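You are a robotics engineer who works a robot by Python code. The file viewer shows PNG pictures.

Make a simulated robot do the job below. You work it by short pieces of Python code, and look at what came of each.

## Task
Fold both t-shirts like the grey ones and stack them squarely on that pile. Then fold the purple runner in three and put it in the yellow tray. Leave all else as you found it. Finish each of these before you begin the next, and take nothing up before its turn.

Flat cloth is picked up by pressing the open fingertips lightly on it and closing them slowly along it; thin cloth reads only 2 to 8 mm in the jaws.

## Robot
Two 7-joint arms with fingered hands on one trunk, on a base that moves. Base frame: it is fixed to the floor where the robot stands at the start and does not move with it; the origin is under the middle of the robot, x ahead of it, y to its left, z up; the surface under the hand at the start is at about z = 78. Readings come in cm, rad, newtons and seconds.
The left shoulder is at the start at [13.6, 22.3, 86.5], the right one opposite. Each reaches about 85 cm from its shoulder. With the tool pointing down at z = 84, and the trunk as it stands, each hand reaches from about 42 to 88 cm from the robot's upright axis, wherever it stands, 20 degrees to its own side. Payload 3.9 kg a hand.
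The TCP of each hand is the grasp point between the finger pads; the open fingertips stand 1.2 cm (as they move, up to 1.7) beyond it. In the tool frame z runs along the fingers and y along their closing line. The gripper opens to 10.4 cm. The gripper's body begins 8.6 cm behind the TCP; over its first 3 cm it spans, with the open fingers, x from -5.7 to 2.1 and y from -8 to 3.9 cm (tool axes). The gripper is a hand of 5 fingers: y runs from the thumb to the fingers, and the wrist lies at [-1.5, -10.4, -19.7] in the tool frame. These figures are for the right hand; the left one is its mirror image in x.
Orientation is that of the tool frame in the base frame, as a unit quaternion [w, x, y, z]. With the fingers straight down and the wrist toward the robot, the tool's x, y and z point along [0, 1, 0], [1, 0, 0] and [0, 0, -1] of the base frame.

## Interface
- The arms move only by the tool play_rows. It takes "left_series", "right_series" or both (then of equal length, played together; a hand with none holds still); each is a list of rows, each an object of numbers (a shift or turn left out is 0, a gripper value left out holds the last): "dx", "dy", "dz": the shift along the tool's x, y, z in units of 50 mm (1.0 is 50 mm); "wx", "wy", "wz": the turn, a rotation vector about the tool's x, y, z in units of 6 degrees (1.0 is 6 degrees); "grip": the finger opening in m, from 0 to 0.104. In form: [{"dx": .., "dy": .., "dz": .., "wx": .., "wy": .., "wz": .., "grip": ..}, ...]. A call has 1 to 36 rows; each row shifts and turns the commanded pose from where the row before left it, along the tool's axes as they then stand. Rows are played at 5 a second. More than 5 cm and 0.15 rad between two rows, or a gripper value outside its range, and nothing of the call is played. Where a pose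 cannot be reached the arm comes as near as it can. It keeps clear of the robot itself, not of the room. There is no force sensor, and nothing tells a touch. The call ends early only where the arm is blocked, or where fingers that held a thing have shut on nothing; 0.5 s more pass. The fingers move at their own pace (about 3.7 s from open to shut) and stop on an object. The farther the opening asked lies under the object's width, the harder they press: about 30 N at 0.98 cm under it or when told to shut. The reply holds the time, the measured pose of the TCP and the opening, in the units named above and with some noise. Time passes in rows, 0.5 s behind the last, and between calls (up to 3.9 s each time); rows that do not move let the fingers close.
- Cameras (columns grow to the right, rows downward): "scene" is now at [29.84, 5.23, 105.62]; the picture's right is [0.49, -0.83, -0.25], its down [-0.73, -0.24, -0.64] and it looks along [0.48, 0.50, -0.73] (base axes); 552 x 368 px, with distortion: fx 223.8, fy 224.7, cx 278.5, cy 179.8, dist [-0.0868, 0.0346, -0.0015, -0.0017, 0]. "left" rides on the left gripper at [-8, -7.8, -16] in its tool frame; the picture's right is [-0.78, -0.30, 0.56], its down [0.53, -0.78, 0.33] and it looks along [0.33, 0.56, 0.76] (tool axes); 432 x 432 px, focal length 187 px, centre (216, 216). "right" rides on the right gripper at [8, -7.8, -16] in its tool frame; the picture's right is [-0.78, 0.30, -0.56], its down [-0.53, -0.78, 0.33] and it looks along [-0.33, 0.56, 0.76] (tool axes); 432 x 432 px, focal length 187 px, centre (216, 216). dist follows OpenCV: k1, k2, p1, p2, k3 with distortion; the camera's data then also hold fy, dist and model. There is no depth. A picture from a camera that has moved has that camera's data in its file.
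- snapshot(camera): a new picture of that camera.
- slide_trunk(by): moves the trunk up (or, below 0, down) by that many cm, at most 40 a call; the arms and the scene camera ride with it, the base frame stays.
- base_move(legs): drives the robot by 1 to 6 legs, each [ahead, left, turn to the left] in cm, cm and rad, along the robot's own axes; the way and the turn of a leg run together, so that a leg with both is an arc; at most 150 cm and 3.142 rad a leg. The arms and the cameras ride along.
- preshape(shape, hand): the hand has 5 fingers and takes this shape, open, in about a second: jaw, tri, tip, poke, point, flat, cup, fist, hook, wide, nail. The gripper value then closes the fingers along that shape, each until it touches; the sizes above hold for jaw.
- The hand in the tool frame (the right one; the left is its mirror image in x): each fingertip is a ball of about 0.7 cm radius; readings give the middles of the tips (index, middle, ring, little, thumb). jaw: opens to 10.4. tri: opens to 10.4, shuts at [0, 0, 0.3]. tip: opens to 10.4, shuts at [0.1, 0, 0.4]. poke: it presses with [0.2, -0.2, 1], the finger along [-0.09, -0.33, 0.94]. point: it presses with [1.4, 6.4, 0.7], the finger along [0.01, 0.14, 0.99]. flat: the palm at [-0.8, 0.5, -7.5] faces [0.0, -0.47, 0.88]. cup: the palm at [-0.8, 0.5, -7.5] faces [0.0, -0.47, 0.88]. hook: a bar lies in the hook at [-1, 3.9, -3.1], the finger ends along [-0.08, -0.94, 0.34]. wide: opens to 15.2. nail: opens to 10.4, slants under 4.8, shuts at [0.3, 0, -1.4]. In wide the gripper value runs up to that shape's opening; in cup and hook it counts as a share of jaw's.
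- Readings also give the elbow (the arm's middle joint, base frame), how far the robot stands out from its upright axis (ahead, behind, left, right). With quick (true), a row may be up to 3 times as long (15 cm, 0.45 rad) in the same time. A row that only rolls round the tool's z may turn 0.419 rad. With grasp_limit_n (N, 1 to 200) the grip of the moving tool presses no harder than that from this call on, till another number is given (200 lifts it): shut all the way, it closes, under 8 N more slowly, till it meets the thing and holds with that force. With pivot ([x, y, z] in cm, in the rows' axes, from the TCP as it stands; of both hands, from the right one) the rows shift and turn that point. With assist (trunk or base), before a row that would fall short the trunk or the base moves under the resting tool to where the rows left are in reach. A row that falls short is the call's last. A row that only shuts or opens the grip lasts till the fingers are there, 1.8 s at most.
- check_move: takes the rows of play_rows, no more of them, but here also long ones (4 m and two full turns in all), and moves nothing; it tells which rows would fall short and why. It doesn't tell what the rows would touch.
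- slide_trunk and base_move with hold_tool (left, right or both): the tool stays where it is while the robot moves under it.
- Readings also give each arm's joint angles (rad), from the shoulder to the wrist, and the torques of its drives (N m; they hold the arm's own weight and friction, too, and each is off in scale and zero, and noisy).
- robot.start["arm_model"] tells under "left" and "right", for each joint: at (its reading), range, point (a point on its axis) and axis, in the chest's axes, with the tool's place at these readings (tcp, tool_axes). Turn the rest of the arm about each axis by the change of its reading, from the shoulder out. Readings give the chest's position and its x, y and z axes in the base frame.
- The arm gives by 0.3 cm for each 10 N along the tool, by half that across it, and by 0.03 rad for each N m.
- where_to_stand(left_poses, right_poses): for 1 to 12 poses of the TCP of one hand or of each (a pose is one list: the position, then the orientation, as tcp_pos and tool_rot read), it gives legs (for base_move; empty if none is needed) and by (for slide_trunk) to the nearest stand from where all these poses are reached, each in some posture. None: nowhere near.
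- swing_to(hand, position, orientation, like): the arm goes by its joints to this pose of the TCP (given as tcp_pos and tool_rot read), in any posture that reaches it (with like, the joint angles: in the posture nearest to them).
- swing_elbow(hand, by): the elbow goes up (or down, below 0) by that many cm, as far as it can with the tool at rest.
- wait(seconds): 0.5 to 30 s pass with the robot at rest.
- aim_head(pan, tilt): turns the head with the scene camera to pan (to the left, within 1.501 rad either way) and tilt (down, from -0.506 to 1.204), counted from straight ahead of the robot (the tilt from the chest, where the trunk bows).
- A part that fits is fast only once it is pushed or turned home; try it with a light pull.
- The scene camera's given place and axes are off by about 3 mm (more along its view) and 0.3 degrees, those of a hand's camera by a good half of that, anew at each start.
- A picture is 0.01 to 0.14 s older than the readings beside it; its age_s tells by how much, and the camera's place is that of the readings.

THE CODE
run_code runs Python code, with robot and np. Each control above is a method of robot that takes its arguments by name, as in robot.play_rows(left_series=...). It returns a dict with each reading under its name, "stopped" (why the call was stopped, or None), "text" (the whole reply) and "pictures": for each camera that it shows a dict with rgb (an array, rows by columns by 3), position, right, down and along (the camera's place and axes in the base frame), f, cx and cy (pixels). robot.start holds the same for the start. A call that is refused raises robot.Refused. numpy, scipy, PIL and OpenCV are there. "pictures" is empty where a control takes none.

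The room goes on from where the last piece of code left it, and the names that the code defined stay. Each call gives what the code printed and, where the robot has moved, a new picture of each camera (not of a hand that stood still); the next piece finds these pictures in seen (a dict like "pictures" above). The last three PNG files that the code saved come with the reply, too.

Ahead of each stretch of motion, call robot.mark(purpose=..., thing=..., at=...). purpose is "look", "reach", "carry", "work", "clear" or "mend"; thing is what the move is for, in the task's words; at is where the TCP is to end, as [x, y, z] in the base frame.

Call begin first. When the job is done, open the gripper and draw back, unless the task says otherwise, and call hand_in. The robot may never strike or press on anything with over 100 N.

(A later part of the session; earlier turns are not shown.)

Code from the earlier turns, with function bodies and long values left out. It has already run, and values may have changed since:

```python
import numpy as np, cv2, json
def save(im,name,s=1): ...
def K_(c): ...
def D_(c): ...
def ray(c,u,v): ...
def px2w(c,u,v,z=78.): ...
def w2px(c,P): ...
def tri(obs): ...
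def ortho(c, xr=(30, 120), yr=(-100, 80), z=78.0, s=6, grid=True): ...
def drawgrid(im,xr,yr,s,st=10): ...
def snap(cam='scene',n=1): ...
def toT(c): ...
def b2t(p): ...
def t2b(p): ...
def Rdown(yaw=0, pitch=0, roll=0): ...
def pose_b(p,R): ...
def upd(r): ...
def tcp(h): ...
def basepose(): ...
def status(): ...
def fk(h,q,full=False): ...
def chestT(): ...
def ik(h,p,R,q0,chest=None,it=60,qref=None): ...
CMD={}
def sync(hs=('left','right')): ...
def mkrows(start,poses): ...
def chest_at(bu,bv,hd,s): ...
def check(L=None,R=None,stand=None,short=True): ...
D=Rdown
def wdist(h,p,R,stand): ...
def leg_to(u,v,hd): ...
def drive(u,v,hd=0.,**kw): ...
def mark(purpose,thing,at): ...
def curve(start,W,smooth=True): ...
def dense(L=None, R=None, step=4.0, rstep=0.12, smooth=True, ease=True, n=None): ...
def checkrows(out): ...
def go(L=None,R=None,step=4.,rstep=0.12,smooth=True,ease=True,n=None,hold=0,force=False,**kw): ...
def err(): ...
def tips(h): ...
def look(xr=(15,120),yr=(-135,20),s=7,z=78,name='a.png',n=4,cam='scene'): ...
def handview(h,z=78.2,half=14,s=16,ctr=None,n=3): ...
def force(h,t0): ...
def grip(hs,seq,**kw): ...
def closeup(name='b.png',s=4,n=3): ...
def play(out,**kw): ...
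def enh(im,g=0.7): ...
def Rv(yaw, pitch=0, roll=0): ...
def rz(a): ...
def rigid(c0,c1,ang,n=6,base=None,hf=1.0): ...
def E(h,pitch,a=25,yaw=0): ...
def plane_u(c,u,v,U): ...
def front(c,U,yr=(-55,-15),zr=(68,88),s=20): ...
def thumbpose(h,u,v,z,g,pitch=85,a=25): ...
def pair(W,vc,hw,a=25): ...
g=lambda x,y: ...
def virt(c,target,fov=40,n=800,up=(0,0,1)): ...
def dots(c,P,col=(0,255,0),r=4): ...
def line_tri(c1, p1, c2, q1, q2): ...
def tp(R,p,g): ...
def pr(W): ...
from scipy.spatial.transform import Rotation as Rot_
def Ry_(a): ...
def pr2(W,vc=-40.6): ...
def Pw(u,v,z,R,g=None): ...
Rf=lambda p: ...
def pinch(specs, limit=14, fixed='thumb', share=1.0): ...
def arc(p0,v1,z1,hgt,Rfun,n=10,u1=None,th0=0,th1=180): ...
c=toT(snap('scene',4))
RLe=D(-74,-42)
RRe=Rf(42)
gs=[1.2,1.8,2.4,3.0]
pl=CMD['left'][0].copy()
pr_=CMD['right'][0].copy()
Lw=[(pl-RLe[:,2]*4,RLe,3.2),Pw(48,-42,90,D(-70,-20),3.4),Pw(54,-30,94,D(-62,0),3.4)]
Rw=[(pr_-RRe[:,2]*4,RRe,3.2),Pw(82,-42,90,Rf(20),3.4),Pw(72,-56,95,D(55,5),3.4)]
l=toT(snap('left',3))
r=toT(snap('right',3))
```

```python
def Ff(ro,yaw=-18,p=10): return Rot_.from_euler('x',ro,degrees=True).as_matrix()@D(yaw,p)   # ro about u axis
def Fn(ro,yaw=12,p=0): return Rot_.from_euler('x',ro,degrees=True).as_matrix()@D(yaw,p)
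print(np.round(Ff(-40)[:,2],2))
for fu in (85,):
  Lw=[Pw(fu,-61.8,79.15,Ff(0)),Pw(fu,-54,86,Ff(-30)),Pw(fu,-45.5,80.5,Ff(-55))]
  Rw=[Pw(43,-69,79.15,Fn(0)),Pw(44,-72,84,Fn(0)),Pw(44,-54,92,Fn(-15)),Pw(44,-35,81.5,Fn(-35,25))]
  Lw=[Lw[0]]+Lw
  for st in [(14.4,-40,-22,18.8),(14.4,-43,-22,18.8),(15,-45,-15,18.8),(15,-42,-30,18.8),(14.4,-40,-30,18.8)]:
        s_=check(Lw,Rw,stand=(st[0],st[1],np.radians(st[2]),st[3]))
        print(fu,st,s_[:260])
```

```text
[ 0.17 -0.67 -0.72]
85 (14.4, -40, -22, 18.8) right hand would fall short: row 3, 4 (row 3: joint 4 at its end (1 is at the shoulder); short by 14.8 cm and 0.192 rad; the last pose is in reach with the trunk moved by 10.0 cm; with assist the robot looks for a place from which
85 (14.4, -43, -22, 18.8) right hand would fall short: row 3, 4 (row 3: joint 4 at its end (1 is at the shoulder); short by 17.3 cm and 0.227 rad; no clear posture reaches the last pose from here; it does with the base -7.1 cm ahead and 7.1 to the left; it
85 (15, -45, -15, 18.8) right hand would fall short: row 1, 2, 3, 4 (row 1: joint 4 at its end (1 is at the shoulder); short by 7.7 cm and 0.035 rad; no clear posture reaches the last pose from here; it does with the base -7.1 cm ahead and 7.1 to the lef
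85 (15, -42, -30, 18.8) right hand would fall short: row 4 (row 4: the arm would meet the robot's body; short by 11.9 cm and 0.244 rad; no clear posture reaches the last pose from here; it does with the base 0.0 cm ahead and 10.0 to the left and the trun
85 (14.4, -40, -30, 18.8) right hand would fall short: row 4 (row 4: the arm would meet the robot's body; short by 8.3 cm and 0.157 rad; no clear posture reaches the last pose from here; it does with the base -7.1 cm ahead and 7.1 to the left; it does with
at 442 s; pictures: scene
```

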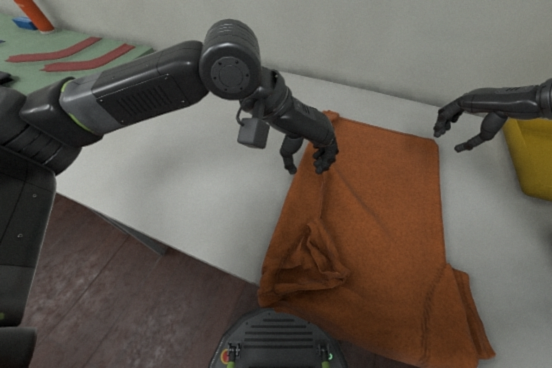

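```python
fu=85
Lw=[Pw(fu,-61.8,79.15,Ff(0))]*2+[Pw(fu,-54,86,Ff(-30)),Pw(fu,-45.5,80.5,Ff(-55))]
Rw=[Pw(43,-69,79.15,Fn(0)),Pw(44,-72,84,Fn(0,15,-15)),Pw(44,-54,92,Fn(-10,20,-28)),Pw(44,-35,81.5,Fn(-25,25,-28))]
for st in [(14.4,-40,-22,18.8),(11,-40,-25,18.8),(11,-38,-30,18.8),(9,-40,-30,18.8),(14.4,-37,-28,18.8),(12,-38,-26,22)]:
        s_=check(Lw,Rw,stand=(st[0],st[1],np.radians(st[2]),st[3]))
        print(fu,st,s_[:200])
```

```text
85 (14.4, -40, -22, 18.8) right hand would fall short: row 4 (row 4: joint 2 at its end (1 is at the shoulder); short by 2.5 cm and 0.035 rad; no clear posture reaches the last pose from here; it does with the base 0.0 cm ahea
85 (11, -40, -25, 18.8) right hand would fall short: row 4 (row 4: joint 2 at its end (1 is at the shoulder); short by 4.2 cm and 0.052 rad; no clear posture reaches the last pose from here; it does with the base 0.0 cm ahea
85 (11, -38, -30, 18.8) right hand would fall short: row 4 (row 4: joint 2 at its end (1 is at the shoulder); short by 4.9 cm and 0.052 rad; no clear posture reaches the last pose from here; it does with the base 0.0 cm ahea
85 (9, -40, -30, 18.8) right hand would fall short: row 4 (row 4: the arm would meet the robot's body; short by 7.9 cm and 0.105 rad; no clear posture reaches the last pose from here; it does with the base 0.0 cm ahead and 
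85 (14.4, -37, -28, 18.8) right hand would fall short: row 4 (row 4: joint 2 at its end (1 is at the shoulder); short by 2.6 cm and 0.035 rad; no clear posture reaches the last pose from here; it does with the base 0.0 cm ahea
85 (12, -38, -26, 22) right hand would fall short: row 4 (row 4: joint 2 at its end (1 is at the shoulder); short by 2.2 cm and 0.035 rad; no clear posture reaches the last pose from here; it does with the base 0.0 cm ahea
at 442 s; pictures: scene
```

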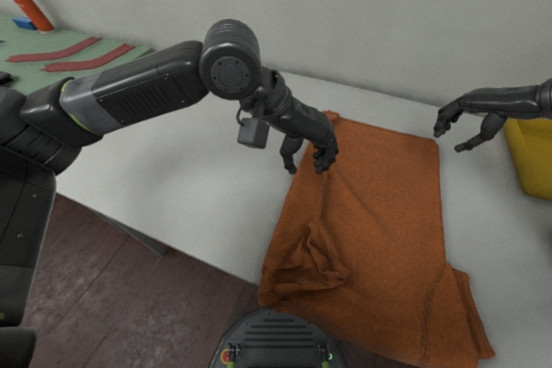

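```python
Rw[-1]=Pw(44,-34,81.5,Fn(-15,20,-28))
for st in [(14.4,-40,-22,18.8),(14.4,-38,-20,18.8),(14.4,-36,-22,18.8),(14.4,-38,-16,18.8)]:
        s_=check(Lw,Rw,stand=(st[0],st[1],np.radians(st[2]),st[3]))
        print(fu,st,s_[:200])
```

```text
85 (14.4, -40, -22, 18.8) every row is in reach
85 (14.4, -38, -20, 18.8) every row is in reach
85 (14.4, -36, -22, 18.8) every row is in reach
85 (14.4, -38, -16, 18.8) right hand would fall short: row 1 (row 1: joint 4 at its end (1 is at the shoulder); short by 0.5 cm and 0.0 rad; another posture of the arm reaches the last pose; with assist the robot looks for a p
at 442 s; pictures: scene
```

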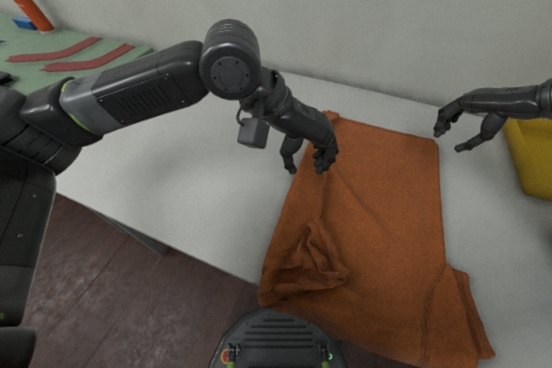

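```python
mark('reach','orange t-shirt',(43,-69,79.2))
drive(14.4,-38.5,np.radians(-22))
sync()
status()
look((25,100),(-85,-10),s=13,z=78.5,name='a.png')
r=toT(snap('right',3))
save(enh(np.array(ortho(r,(30,58),(-80,-54),78.5,26))),'b.png')
```

```text
t 444.3 stopped None base [ 14.548 -38.731  -0.379] chest [ 15.7 -39.3 107.1] bow 8.6 trunk [-18.8, 20.3] out [54.0, 42.0, 41.0, 61.0] head [-0.002, 0.798]
left [ 50.19 -58.54  94.06] z [-0.  0. -1.] y [-0.26 -0.96 -0.  ] grip 3.22 elbow [ 60. -20. 107.] q [ 1.7   0.44 -1.32  1.9   1.64 -1.16  0.01]
right [ 45.3  -89.78  94.96] z [ 0.08  0.02 -1.  ] y [0.98 0.2  0.09] grip 3.39 elbow [  4. -93. 107.] q [ 1.75  1.46 -1.36  1.89  1.76 -1.07 -0.16]
at 444 s; pictures: scene, right, left, a.png, b.png
```

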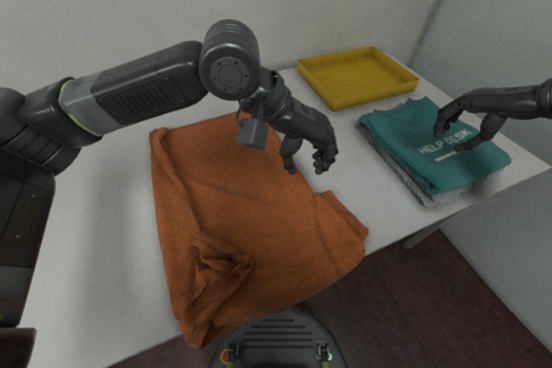

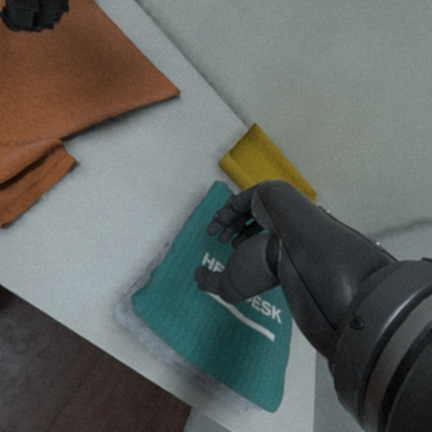

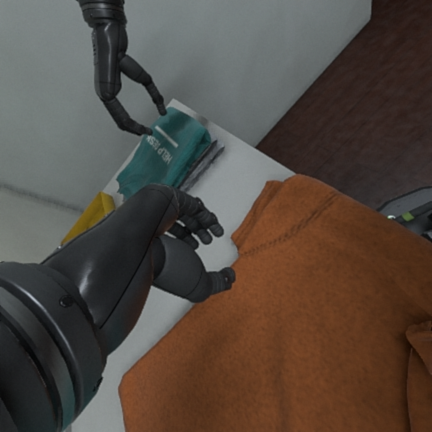

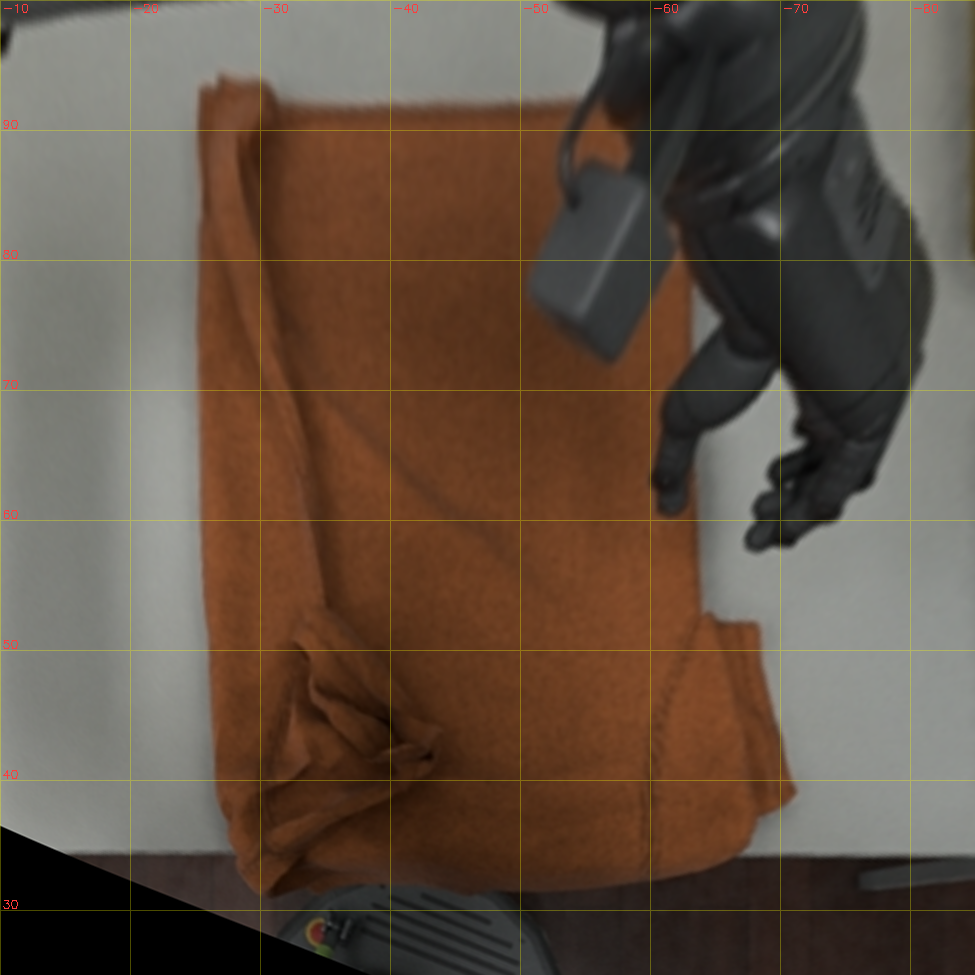

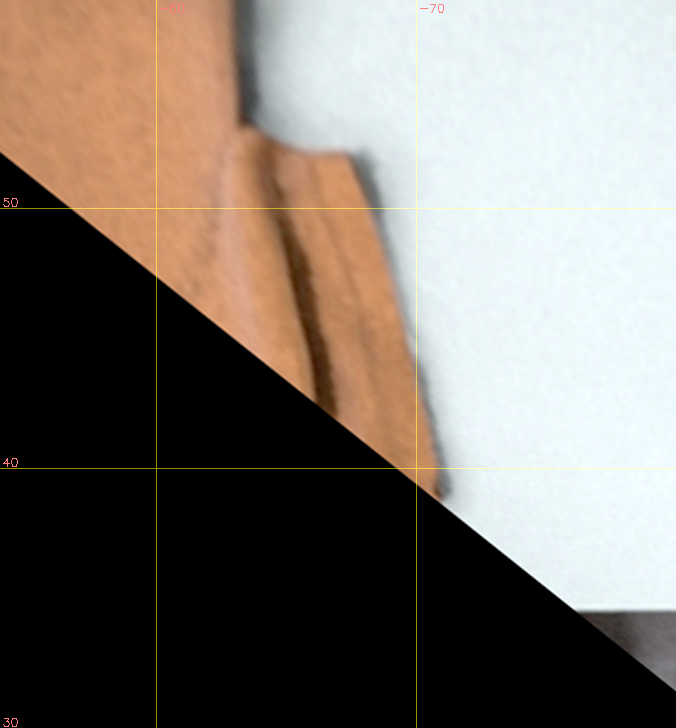

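```python
print([np.round(px2w(r,*p,78.5),1) for p in [(178,94),(150,104),(110,120)]])
for fu,yw in [(86,-10),(85,-10),(84,-10),(83,-12)]:
    print(fu,yw,check([Pw(fu-3,-61,86,D(yw,0)),Pw(fu,-61.2,79.15,D(yw,0))],[Pw(44,-72,88,D(14,-5)),Pw(43.2,-68.6,79.15,D(14,0))])[:220])
```

```text
[array([ 90.7, -62.4,  78.5]), array([ 77.3, -62.6,  78.5]), array([ 64. , -63.1,  78.5])]
86 -10 every row is in reach
85 -10 every row is in reach
84 -10 every row is in reach
83 -12 every row is in reach
at 444 s; pictures: scene
```

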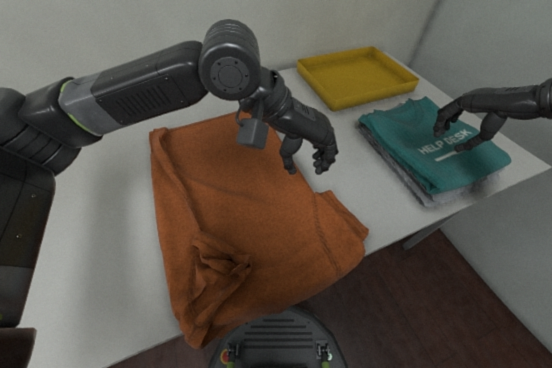

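```python
RLp=D(-8,0); RRp=D(14,0)
pL=np.array([86,-61.1,79.15]); pR=np.array([43.2,-68.6,79.15])
go([Pw(70,-60,91,D(-50,0),3.6),(pL+[-2,0,6],RLp,3.8),(pL+[0,0,2],RLp,3.8)],
   [Pw(44.5,-79,92,D(14,-5),3.6),(pR+[0,-1,6],RRp,3.8),(pR+[0,0,2],RRp,3.8)],step=4)
status()
l=toT(snap('left',3)); r=toT(snap('right',3))
def tipdots(cam,h,z=78.5):
    P=tips(h).copy(); P[:,2]=z
    im=enh(cam['rgb']).copy()
    import cv2
    im=cv2.resize(im,None,fx=4,fy=4,interpolation=cv2.INTER_CUBIC)
    for p in P[[0,1,2,4]]:
        x,y=np.ravel(w2px(cam,p))[:2]; cv2.circle(im,(int(x*4+2),int(y*4+2)),5,(0,255,0),-1)
    return im
a=tipdots(l,'left')[560:1400,560:1400]; b=tipdots(r,'right')[560:1400,330:1170]
save(np.concatenate([a,b],1),'a.png')
```

```text
t 449.3 stopped None base [ 14.548 -38.731  -0.379] chest [ 15.7 -39.3 107.1] bow 8.6 trunk [-18.8, 20.3] out [81.0, 42.0, 28.0, 58.0] head [-0.002, 0.798]
left [ 86.01 -61.06  81.17] z [-0. -0. -1.] y [ 0.99 -0.14 -0.  ] grip 3.64 elbow [ 57. -34. 103.] q [ 1.61 -0.02 -1.5   0.56  0.94 -1.1   0.97]
right [ 43.22 -68.54  81.13] z [ 0. -0. -1.] y [0.97 0.24 0.  ] grip 3.78 elbow [ 12. -94. 103.] q [ 1.48  1.2  -1.55  2.44  0.92 -1.    0.76]
at 449 s; pictures: scene, right, left, a.png
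```

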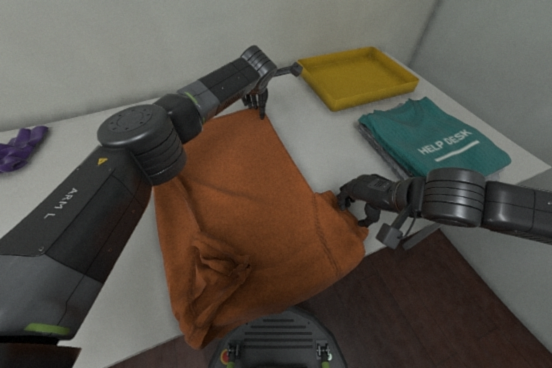

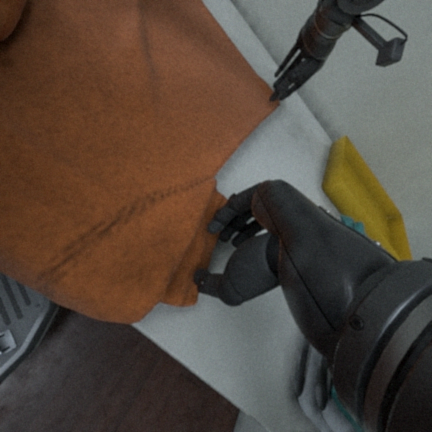

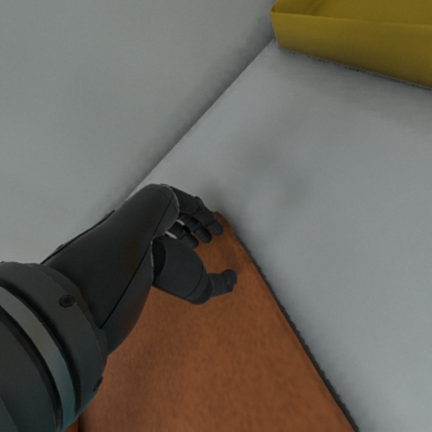

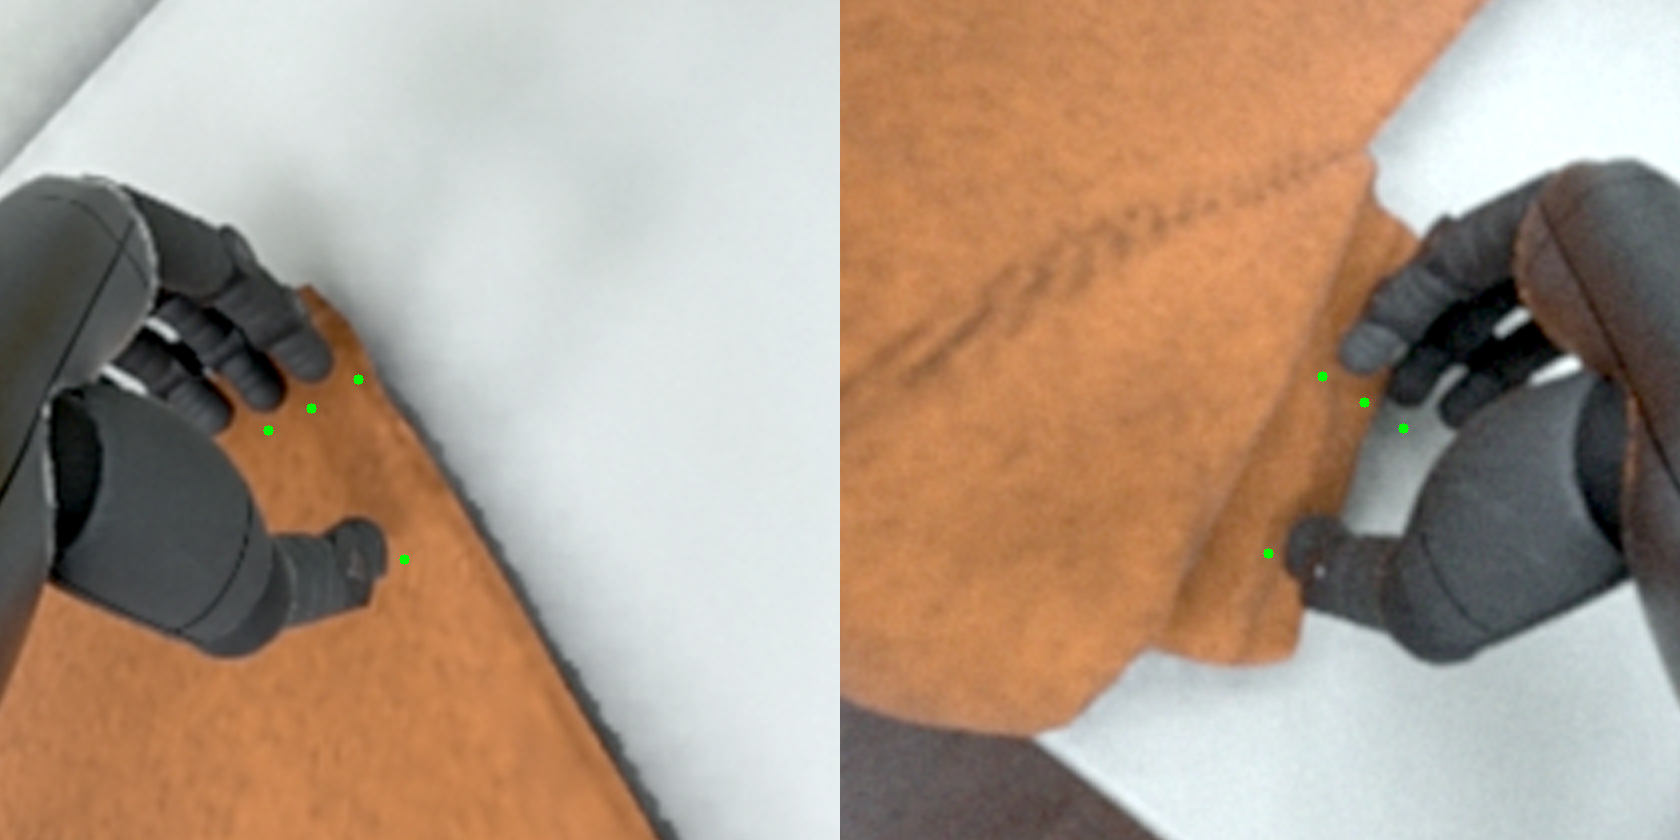

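```python
pL=np.array([86,-61.0,79.15]); pR=np.array([43.2,-68.5,79.15])
go([(pL,RLp,3.6)],[(pR,RRp,3.8)],step=0.8)
err()
pinch({'left':(pL,RLp,3.6),'right':(pR,RRp,3.8)},fixed={'left':'thumb','right':None},share=0.6)
status()
mark('work','orange t-shirt',(44,-35,81.5))
pl=CMD['left'][0].copy()
go([(pl+[0,0.1,1.0],RLp),(pl+[0,0.6,2.6],Ff(-5,-9,2))],[Pw(43.6,-69.8,81.5,Fn(0,14,-5)),Pw(44.2,-71.3,84.5,Fn(0,15,-13))],step=1.5)
status()
l=toT(snap('left',3)); r=toT(snap('right',3))
save(enh(np.concatenate([l['rgb'],r['rgb']],1)),'b.png',2)
```

```text
left meas [ 86.03 -61.    79.37] meas-cmd [ 0.03 -0.    0.22] rot 0.003 grip 3.53
right meas [ 43.28 -68.48  79.31] meas-cmd [0.08 0.02 0.16] rot 0.004 grip 3.85
t 453.2 stopped None base [ 14.548 -38.731  -0.379] chest [ 15.7 -39.3 107.1] bow 8.5 trunk [-18.8, 20.3] out [79.0, 42.0, 28.0, 58.0] head [-0.002, 0.798]
left [ 85.33 -60.88  79.3 ] z [-0. -0. -1.] y [ 0.99 -0.14 -0.  ] grip 0.77 elbow [ 57. -34. 102.] q [ 1.57  0.   -1.51  0.62  0.9  -1.09  1.01]
right [ 43.29 -68.46  79.27] z [ 0. -0. -1.] y [0.97 0.24 0.  ] grip 0.84 elbow [ 12. -94. 102.] q [ 1.42  1.19 -1.57  2.42  0.85 -0.97  0.78]
t 455.0 stopped None base [ 14.548 -38.731  -0.379] chest [ 15.8 -39.3 107.1] bow 8.6 trunk [-18.8, 20.3] out [78.0, 42.0, 32.0, 57.0] head [-0.002, 0.798]
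left [ 85.3  -60.34  81.8 ] z [ 0.03 -0.09 -1.  ] y [ 0.99 -0.15  0.05] grip 0.38 elbow [ 59. -29. 103.] q [ 1.61  0.15 -1.54  0.87  0.9  -1.07  1.14]
right [ 44.22 -71.28  84.46] z [-0.21 -0.06 -0.97] y [ 0.94  0.25 -0.22] grip 0.49 elbow [ 16. -94. 106.] q [ 1.66  1.1  -1.51  2.26  1.33 -1.23  0.55]
at 455 s; pictures: scene, right, left, b.png
```

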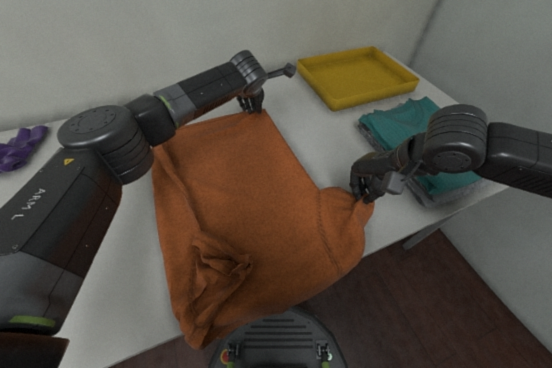

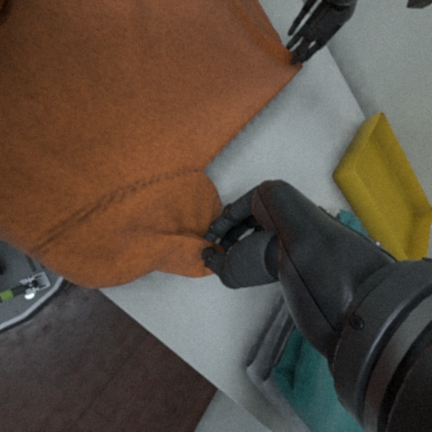

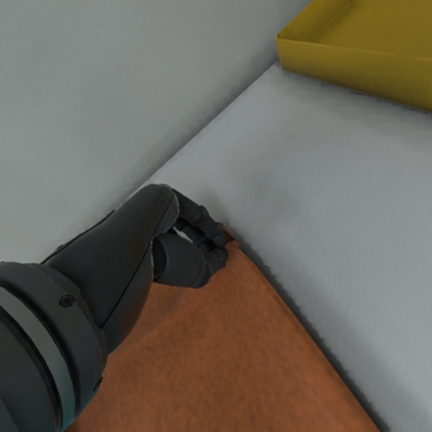

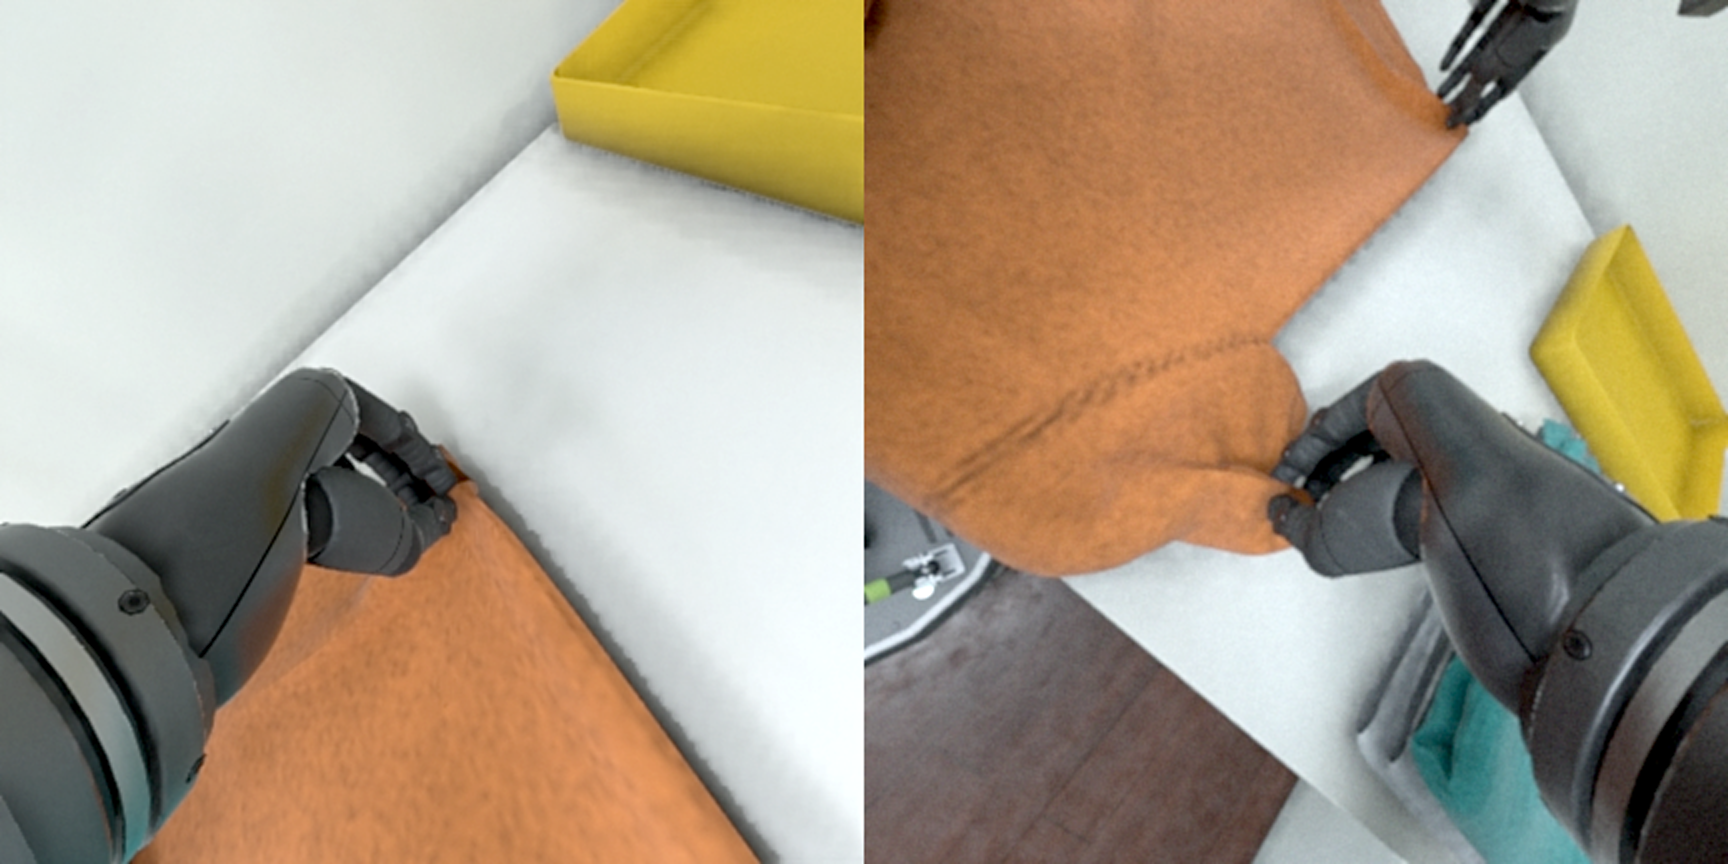

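```python
Lw=[];Rw=[]
for th in np.linspace(20,168,9)[1:]:
    t=(th-20)/148; a=np.radians(th)
    rn=18.4-1.6*min(1,t*2); rf=7.3-0.7*min(1,t*2)
    Rw.append(Pw(44.2+0.6*t,-54-rn*np.cos(a),78.6+rn*np.sin(a)+1.3*t,Fn(-15*t,15+5*t,-13-15*min(1,t*2))))
    Lw.append(Pw(85.3,-53.5-rf*np.cos(a),79.2+rf*np.sin(a)+1.0*t,Ff(-5-48*t,-9,2+6*t)))
print(Rw[-1][0],Lw[-1][0])
go(Lw,Rw,step=3.0)
status()
look((25,100),(-85,-10),s=13,z=78.9,name='a.png')
l=toT(snap('left',3)); r=toT(snap('right',3))
save(enh(np.concatenate([l['rgb'],r['rgb']],1)),'b.png',2)
```

```text
[ 44.8        -37.56712031  83.39291641] [ 85.3        -47.04422584  81.57221716]
t 460.4 stopped None base [ 14.548 -38.731  -0.379] chest [ 15.9 -39.  107.1] bow 8.6 trunk [-18.8, 20.3] out [72.0, 42.0, 53.0, 29.0] head [-0.002, 0.798]
left [ 85.27 -47.06  81.58] z [ 0.14 -0.81 -0.58] y [0.98 0.02 0.21] grip 0.35 elbow [54. -6. 93.] q [ 1.09  0.81 -1.14  1.49  0.41 -0.35  1.79]
right [ 44.8  -37.6   83.34] z [-0.44 -0.38 -0.81] y [ 0.83  0.17 -0.53] grip 0.0 elbow [ 44. -64. 108.] q [ 1.78 -0.25 -1.65  1.72  1.47 -1.68  1.22]
at 460 s; pictures: scene, right, left, a.png, b.png
```

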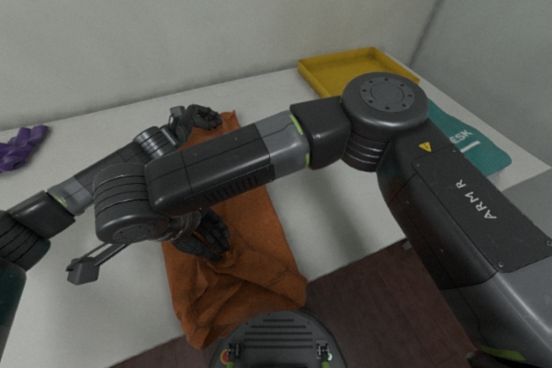

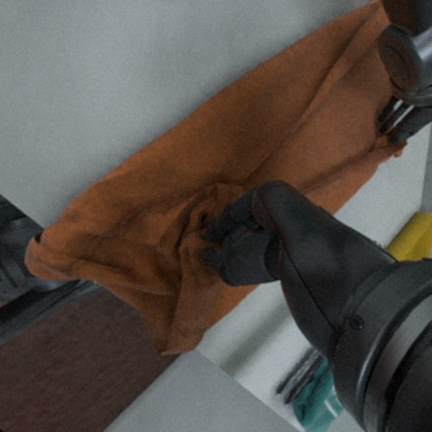

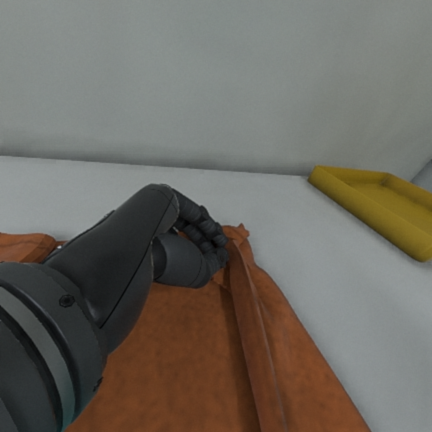

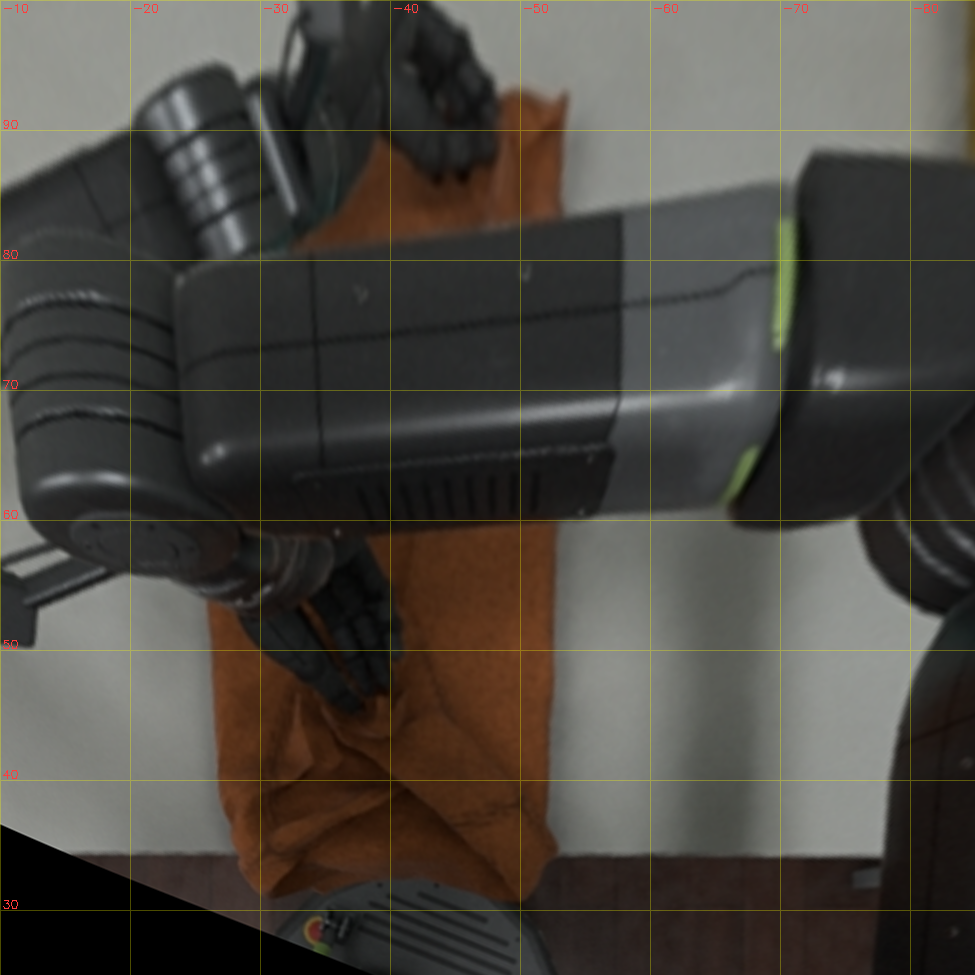

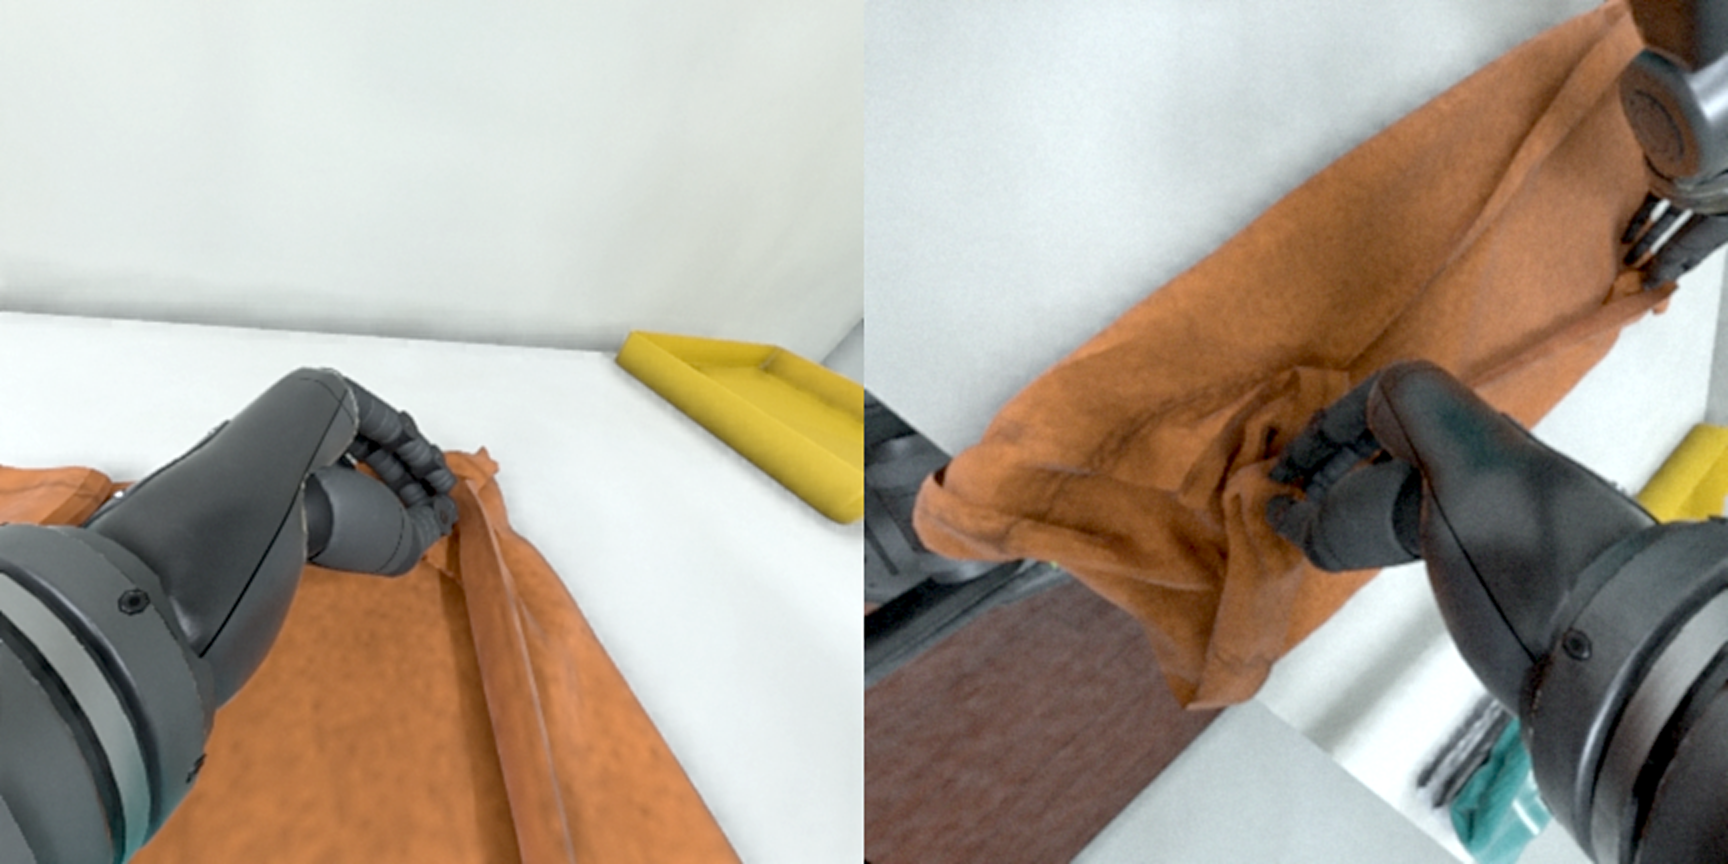

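```python
RLe=CMD['left'][1].copy(); RRe=CMD['right'][1].copy()
mark('clear','orange t-shirt',(55,-40,96))
go([Pw(85.6,-46.4,81.9,RLe,0.6),Pw(85.8,-46.0,82.0,RLe,1.2),Pw(85.8,-45.2,81.9,RLe,1.8),Pw(85.8,-44,81.8,RLe,2.4),Pw(85.8,-42,81.9,RLe,2.8)],
   [Pw(44.8,-37.3,83.0,RRe,0.6),Pw(44.7,-37.0,82.9,RRe,1.2),Pw(44.5,-36.8,83.0,RRe,1.8),Pw(44.4,-36.5,83.2,RRe,2.4),Pw(44.4,-36,83.6,RRe,2.8)],n=5,ease=False,smooth=False)
Lw=[Pw(84,-37,86,Ff(-40,-10,5),3.2),Pw(74,-30,95,D(-25,5),3.6)]
Rw=[Pw(46,-38,89,Fn(-5,22,-24),3.2),Pw(56,-62,96,D(25,-5),3.6)]
print(check(Lw,Rw))
go(Lw,Rw,step=4)
status()
look((25,100),(-75,-10),s=13,z=79.2,name='a.png')
l=toT(snap('left',3)); r=toT(snap('right',3))
save(enh(np.concatenate([l['rgb'],r['rgb']],1)),'b.png',2)
```

```text
every row is in reach
t 465.1 stopped None base [ 14.548 -38.731  -0.379] chest [ 15.8 -39.1 107.2] bow 8.5 trunk [-18.8, 20.3] out [58.0, 42.0, 60.0, 48.0] head [-0.002, 0.798]
left [ 73.96 -29.95  94.96] z [ 0.08 -0.04 -1.  ] y [ 0.9  -0.42  0.09] grip 3.53 elbow [ 50.   4. 110.] q [ 1.96  1.23 -1.62  2.03  1.21 -1.16  0.82]
right [ 56.04 -62.03  95.93] z [-0.08 -0.04 -1.  ] y [ 0.9   0.42 -0.09] grip 3.43 elbow [ 29. -89. 109.] q [ 1.79  0.67 -1.34  1.93  1.47 -1.31  0.47]
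at 465 s; pictures: scene, right, left, a.png, b.png
```

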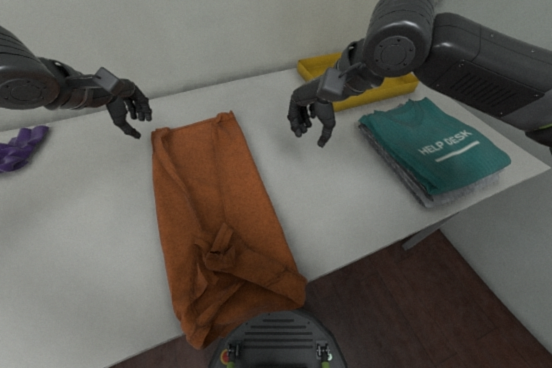

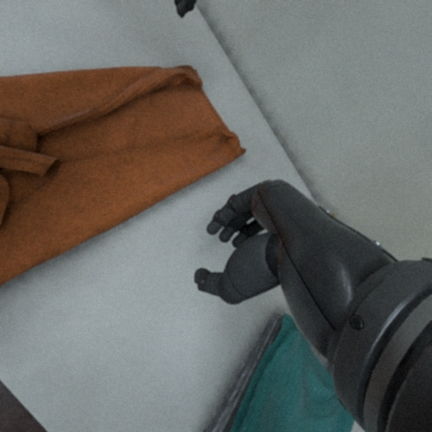

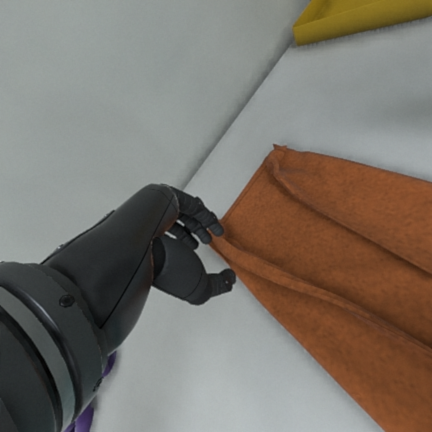

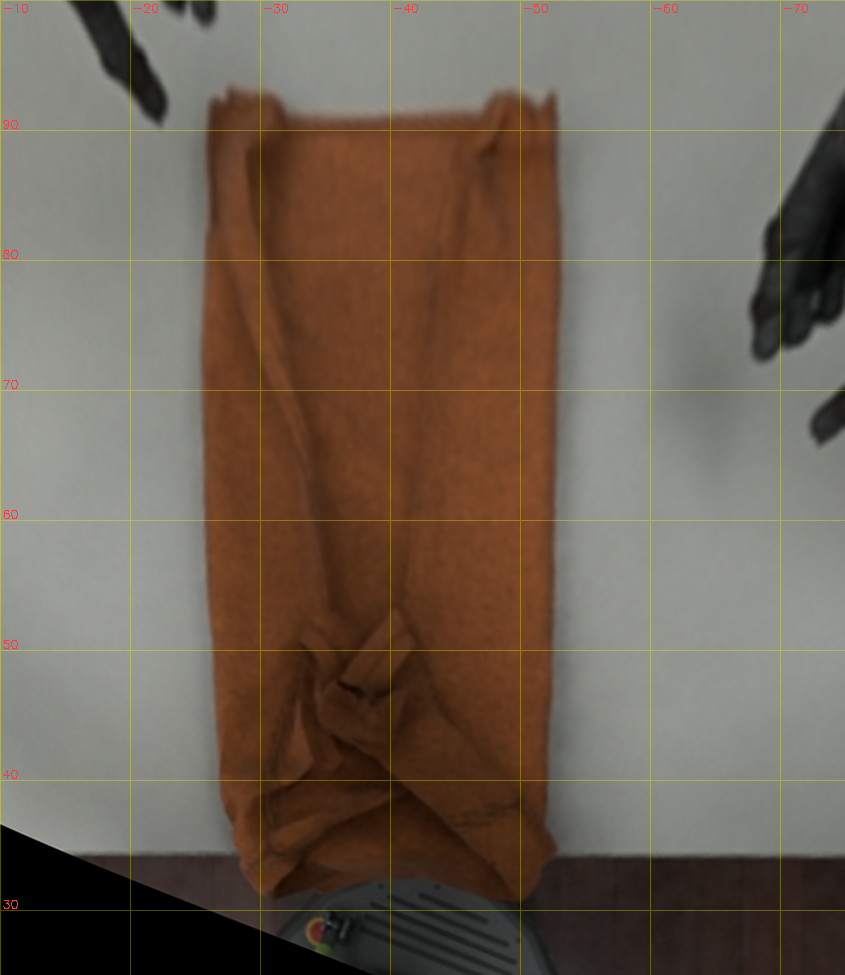

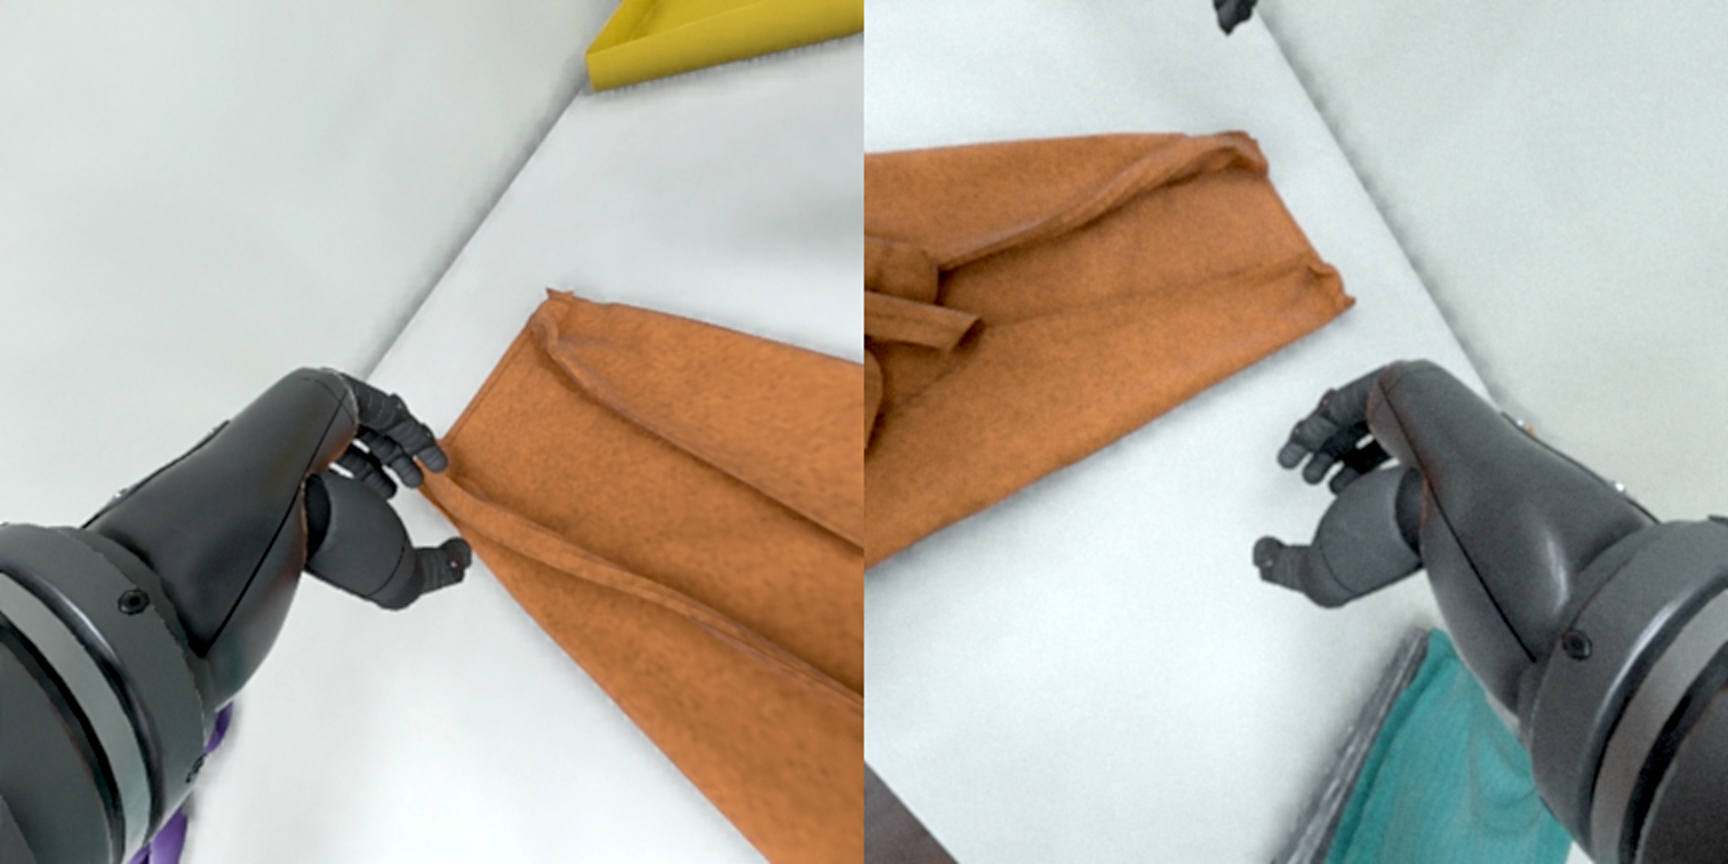

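```python
c=toT(snap('scene',5)); r=toT(snap('right',4)); l=toT(snap('left',4))
save(enh(c['rgb'][200:360,160:320]),'a.png',7)
save(enh(r['rgb'][90:260,0:110]),'b.png',7)
print(tri([(c,224,224),(r,58,159)]), tri([(c,232,230),(r,44,176)]))
```

```text
(array([ 52.3704098 , -40.45081684,  80.03611976]), [array([-0.3, -0.3]), array([-0.3,  0.6])]) (array([ 49.89437159, -41.99815086,  80.2179004 ]), [array([1. , 0.6]), array([ 0.6, -1.8])])
at 465 s; pictures: a.png, b.png
```

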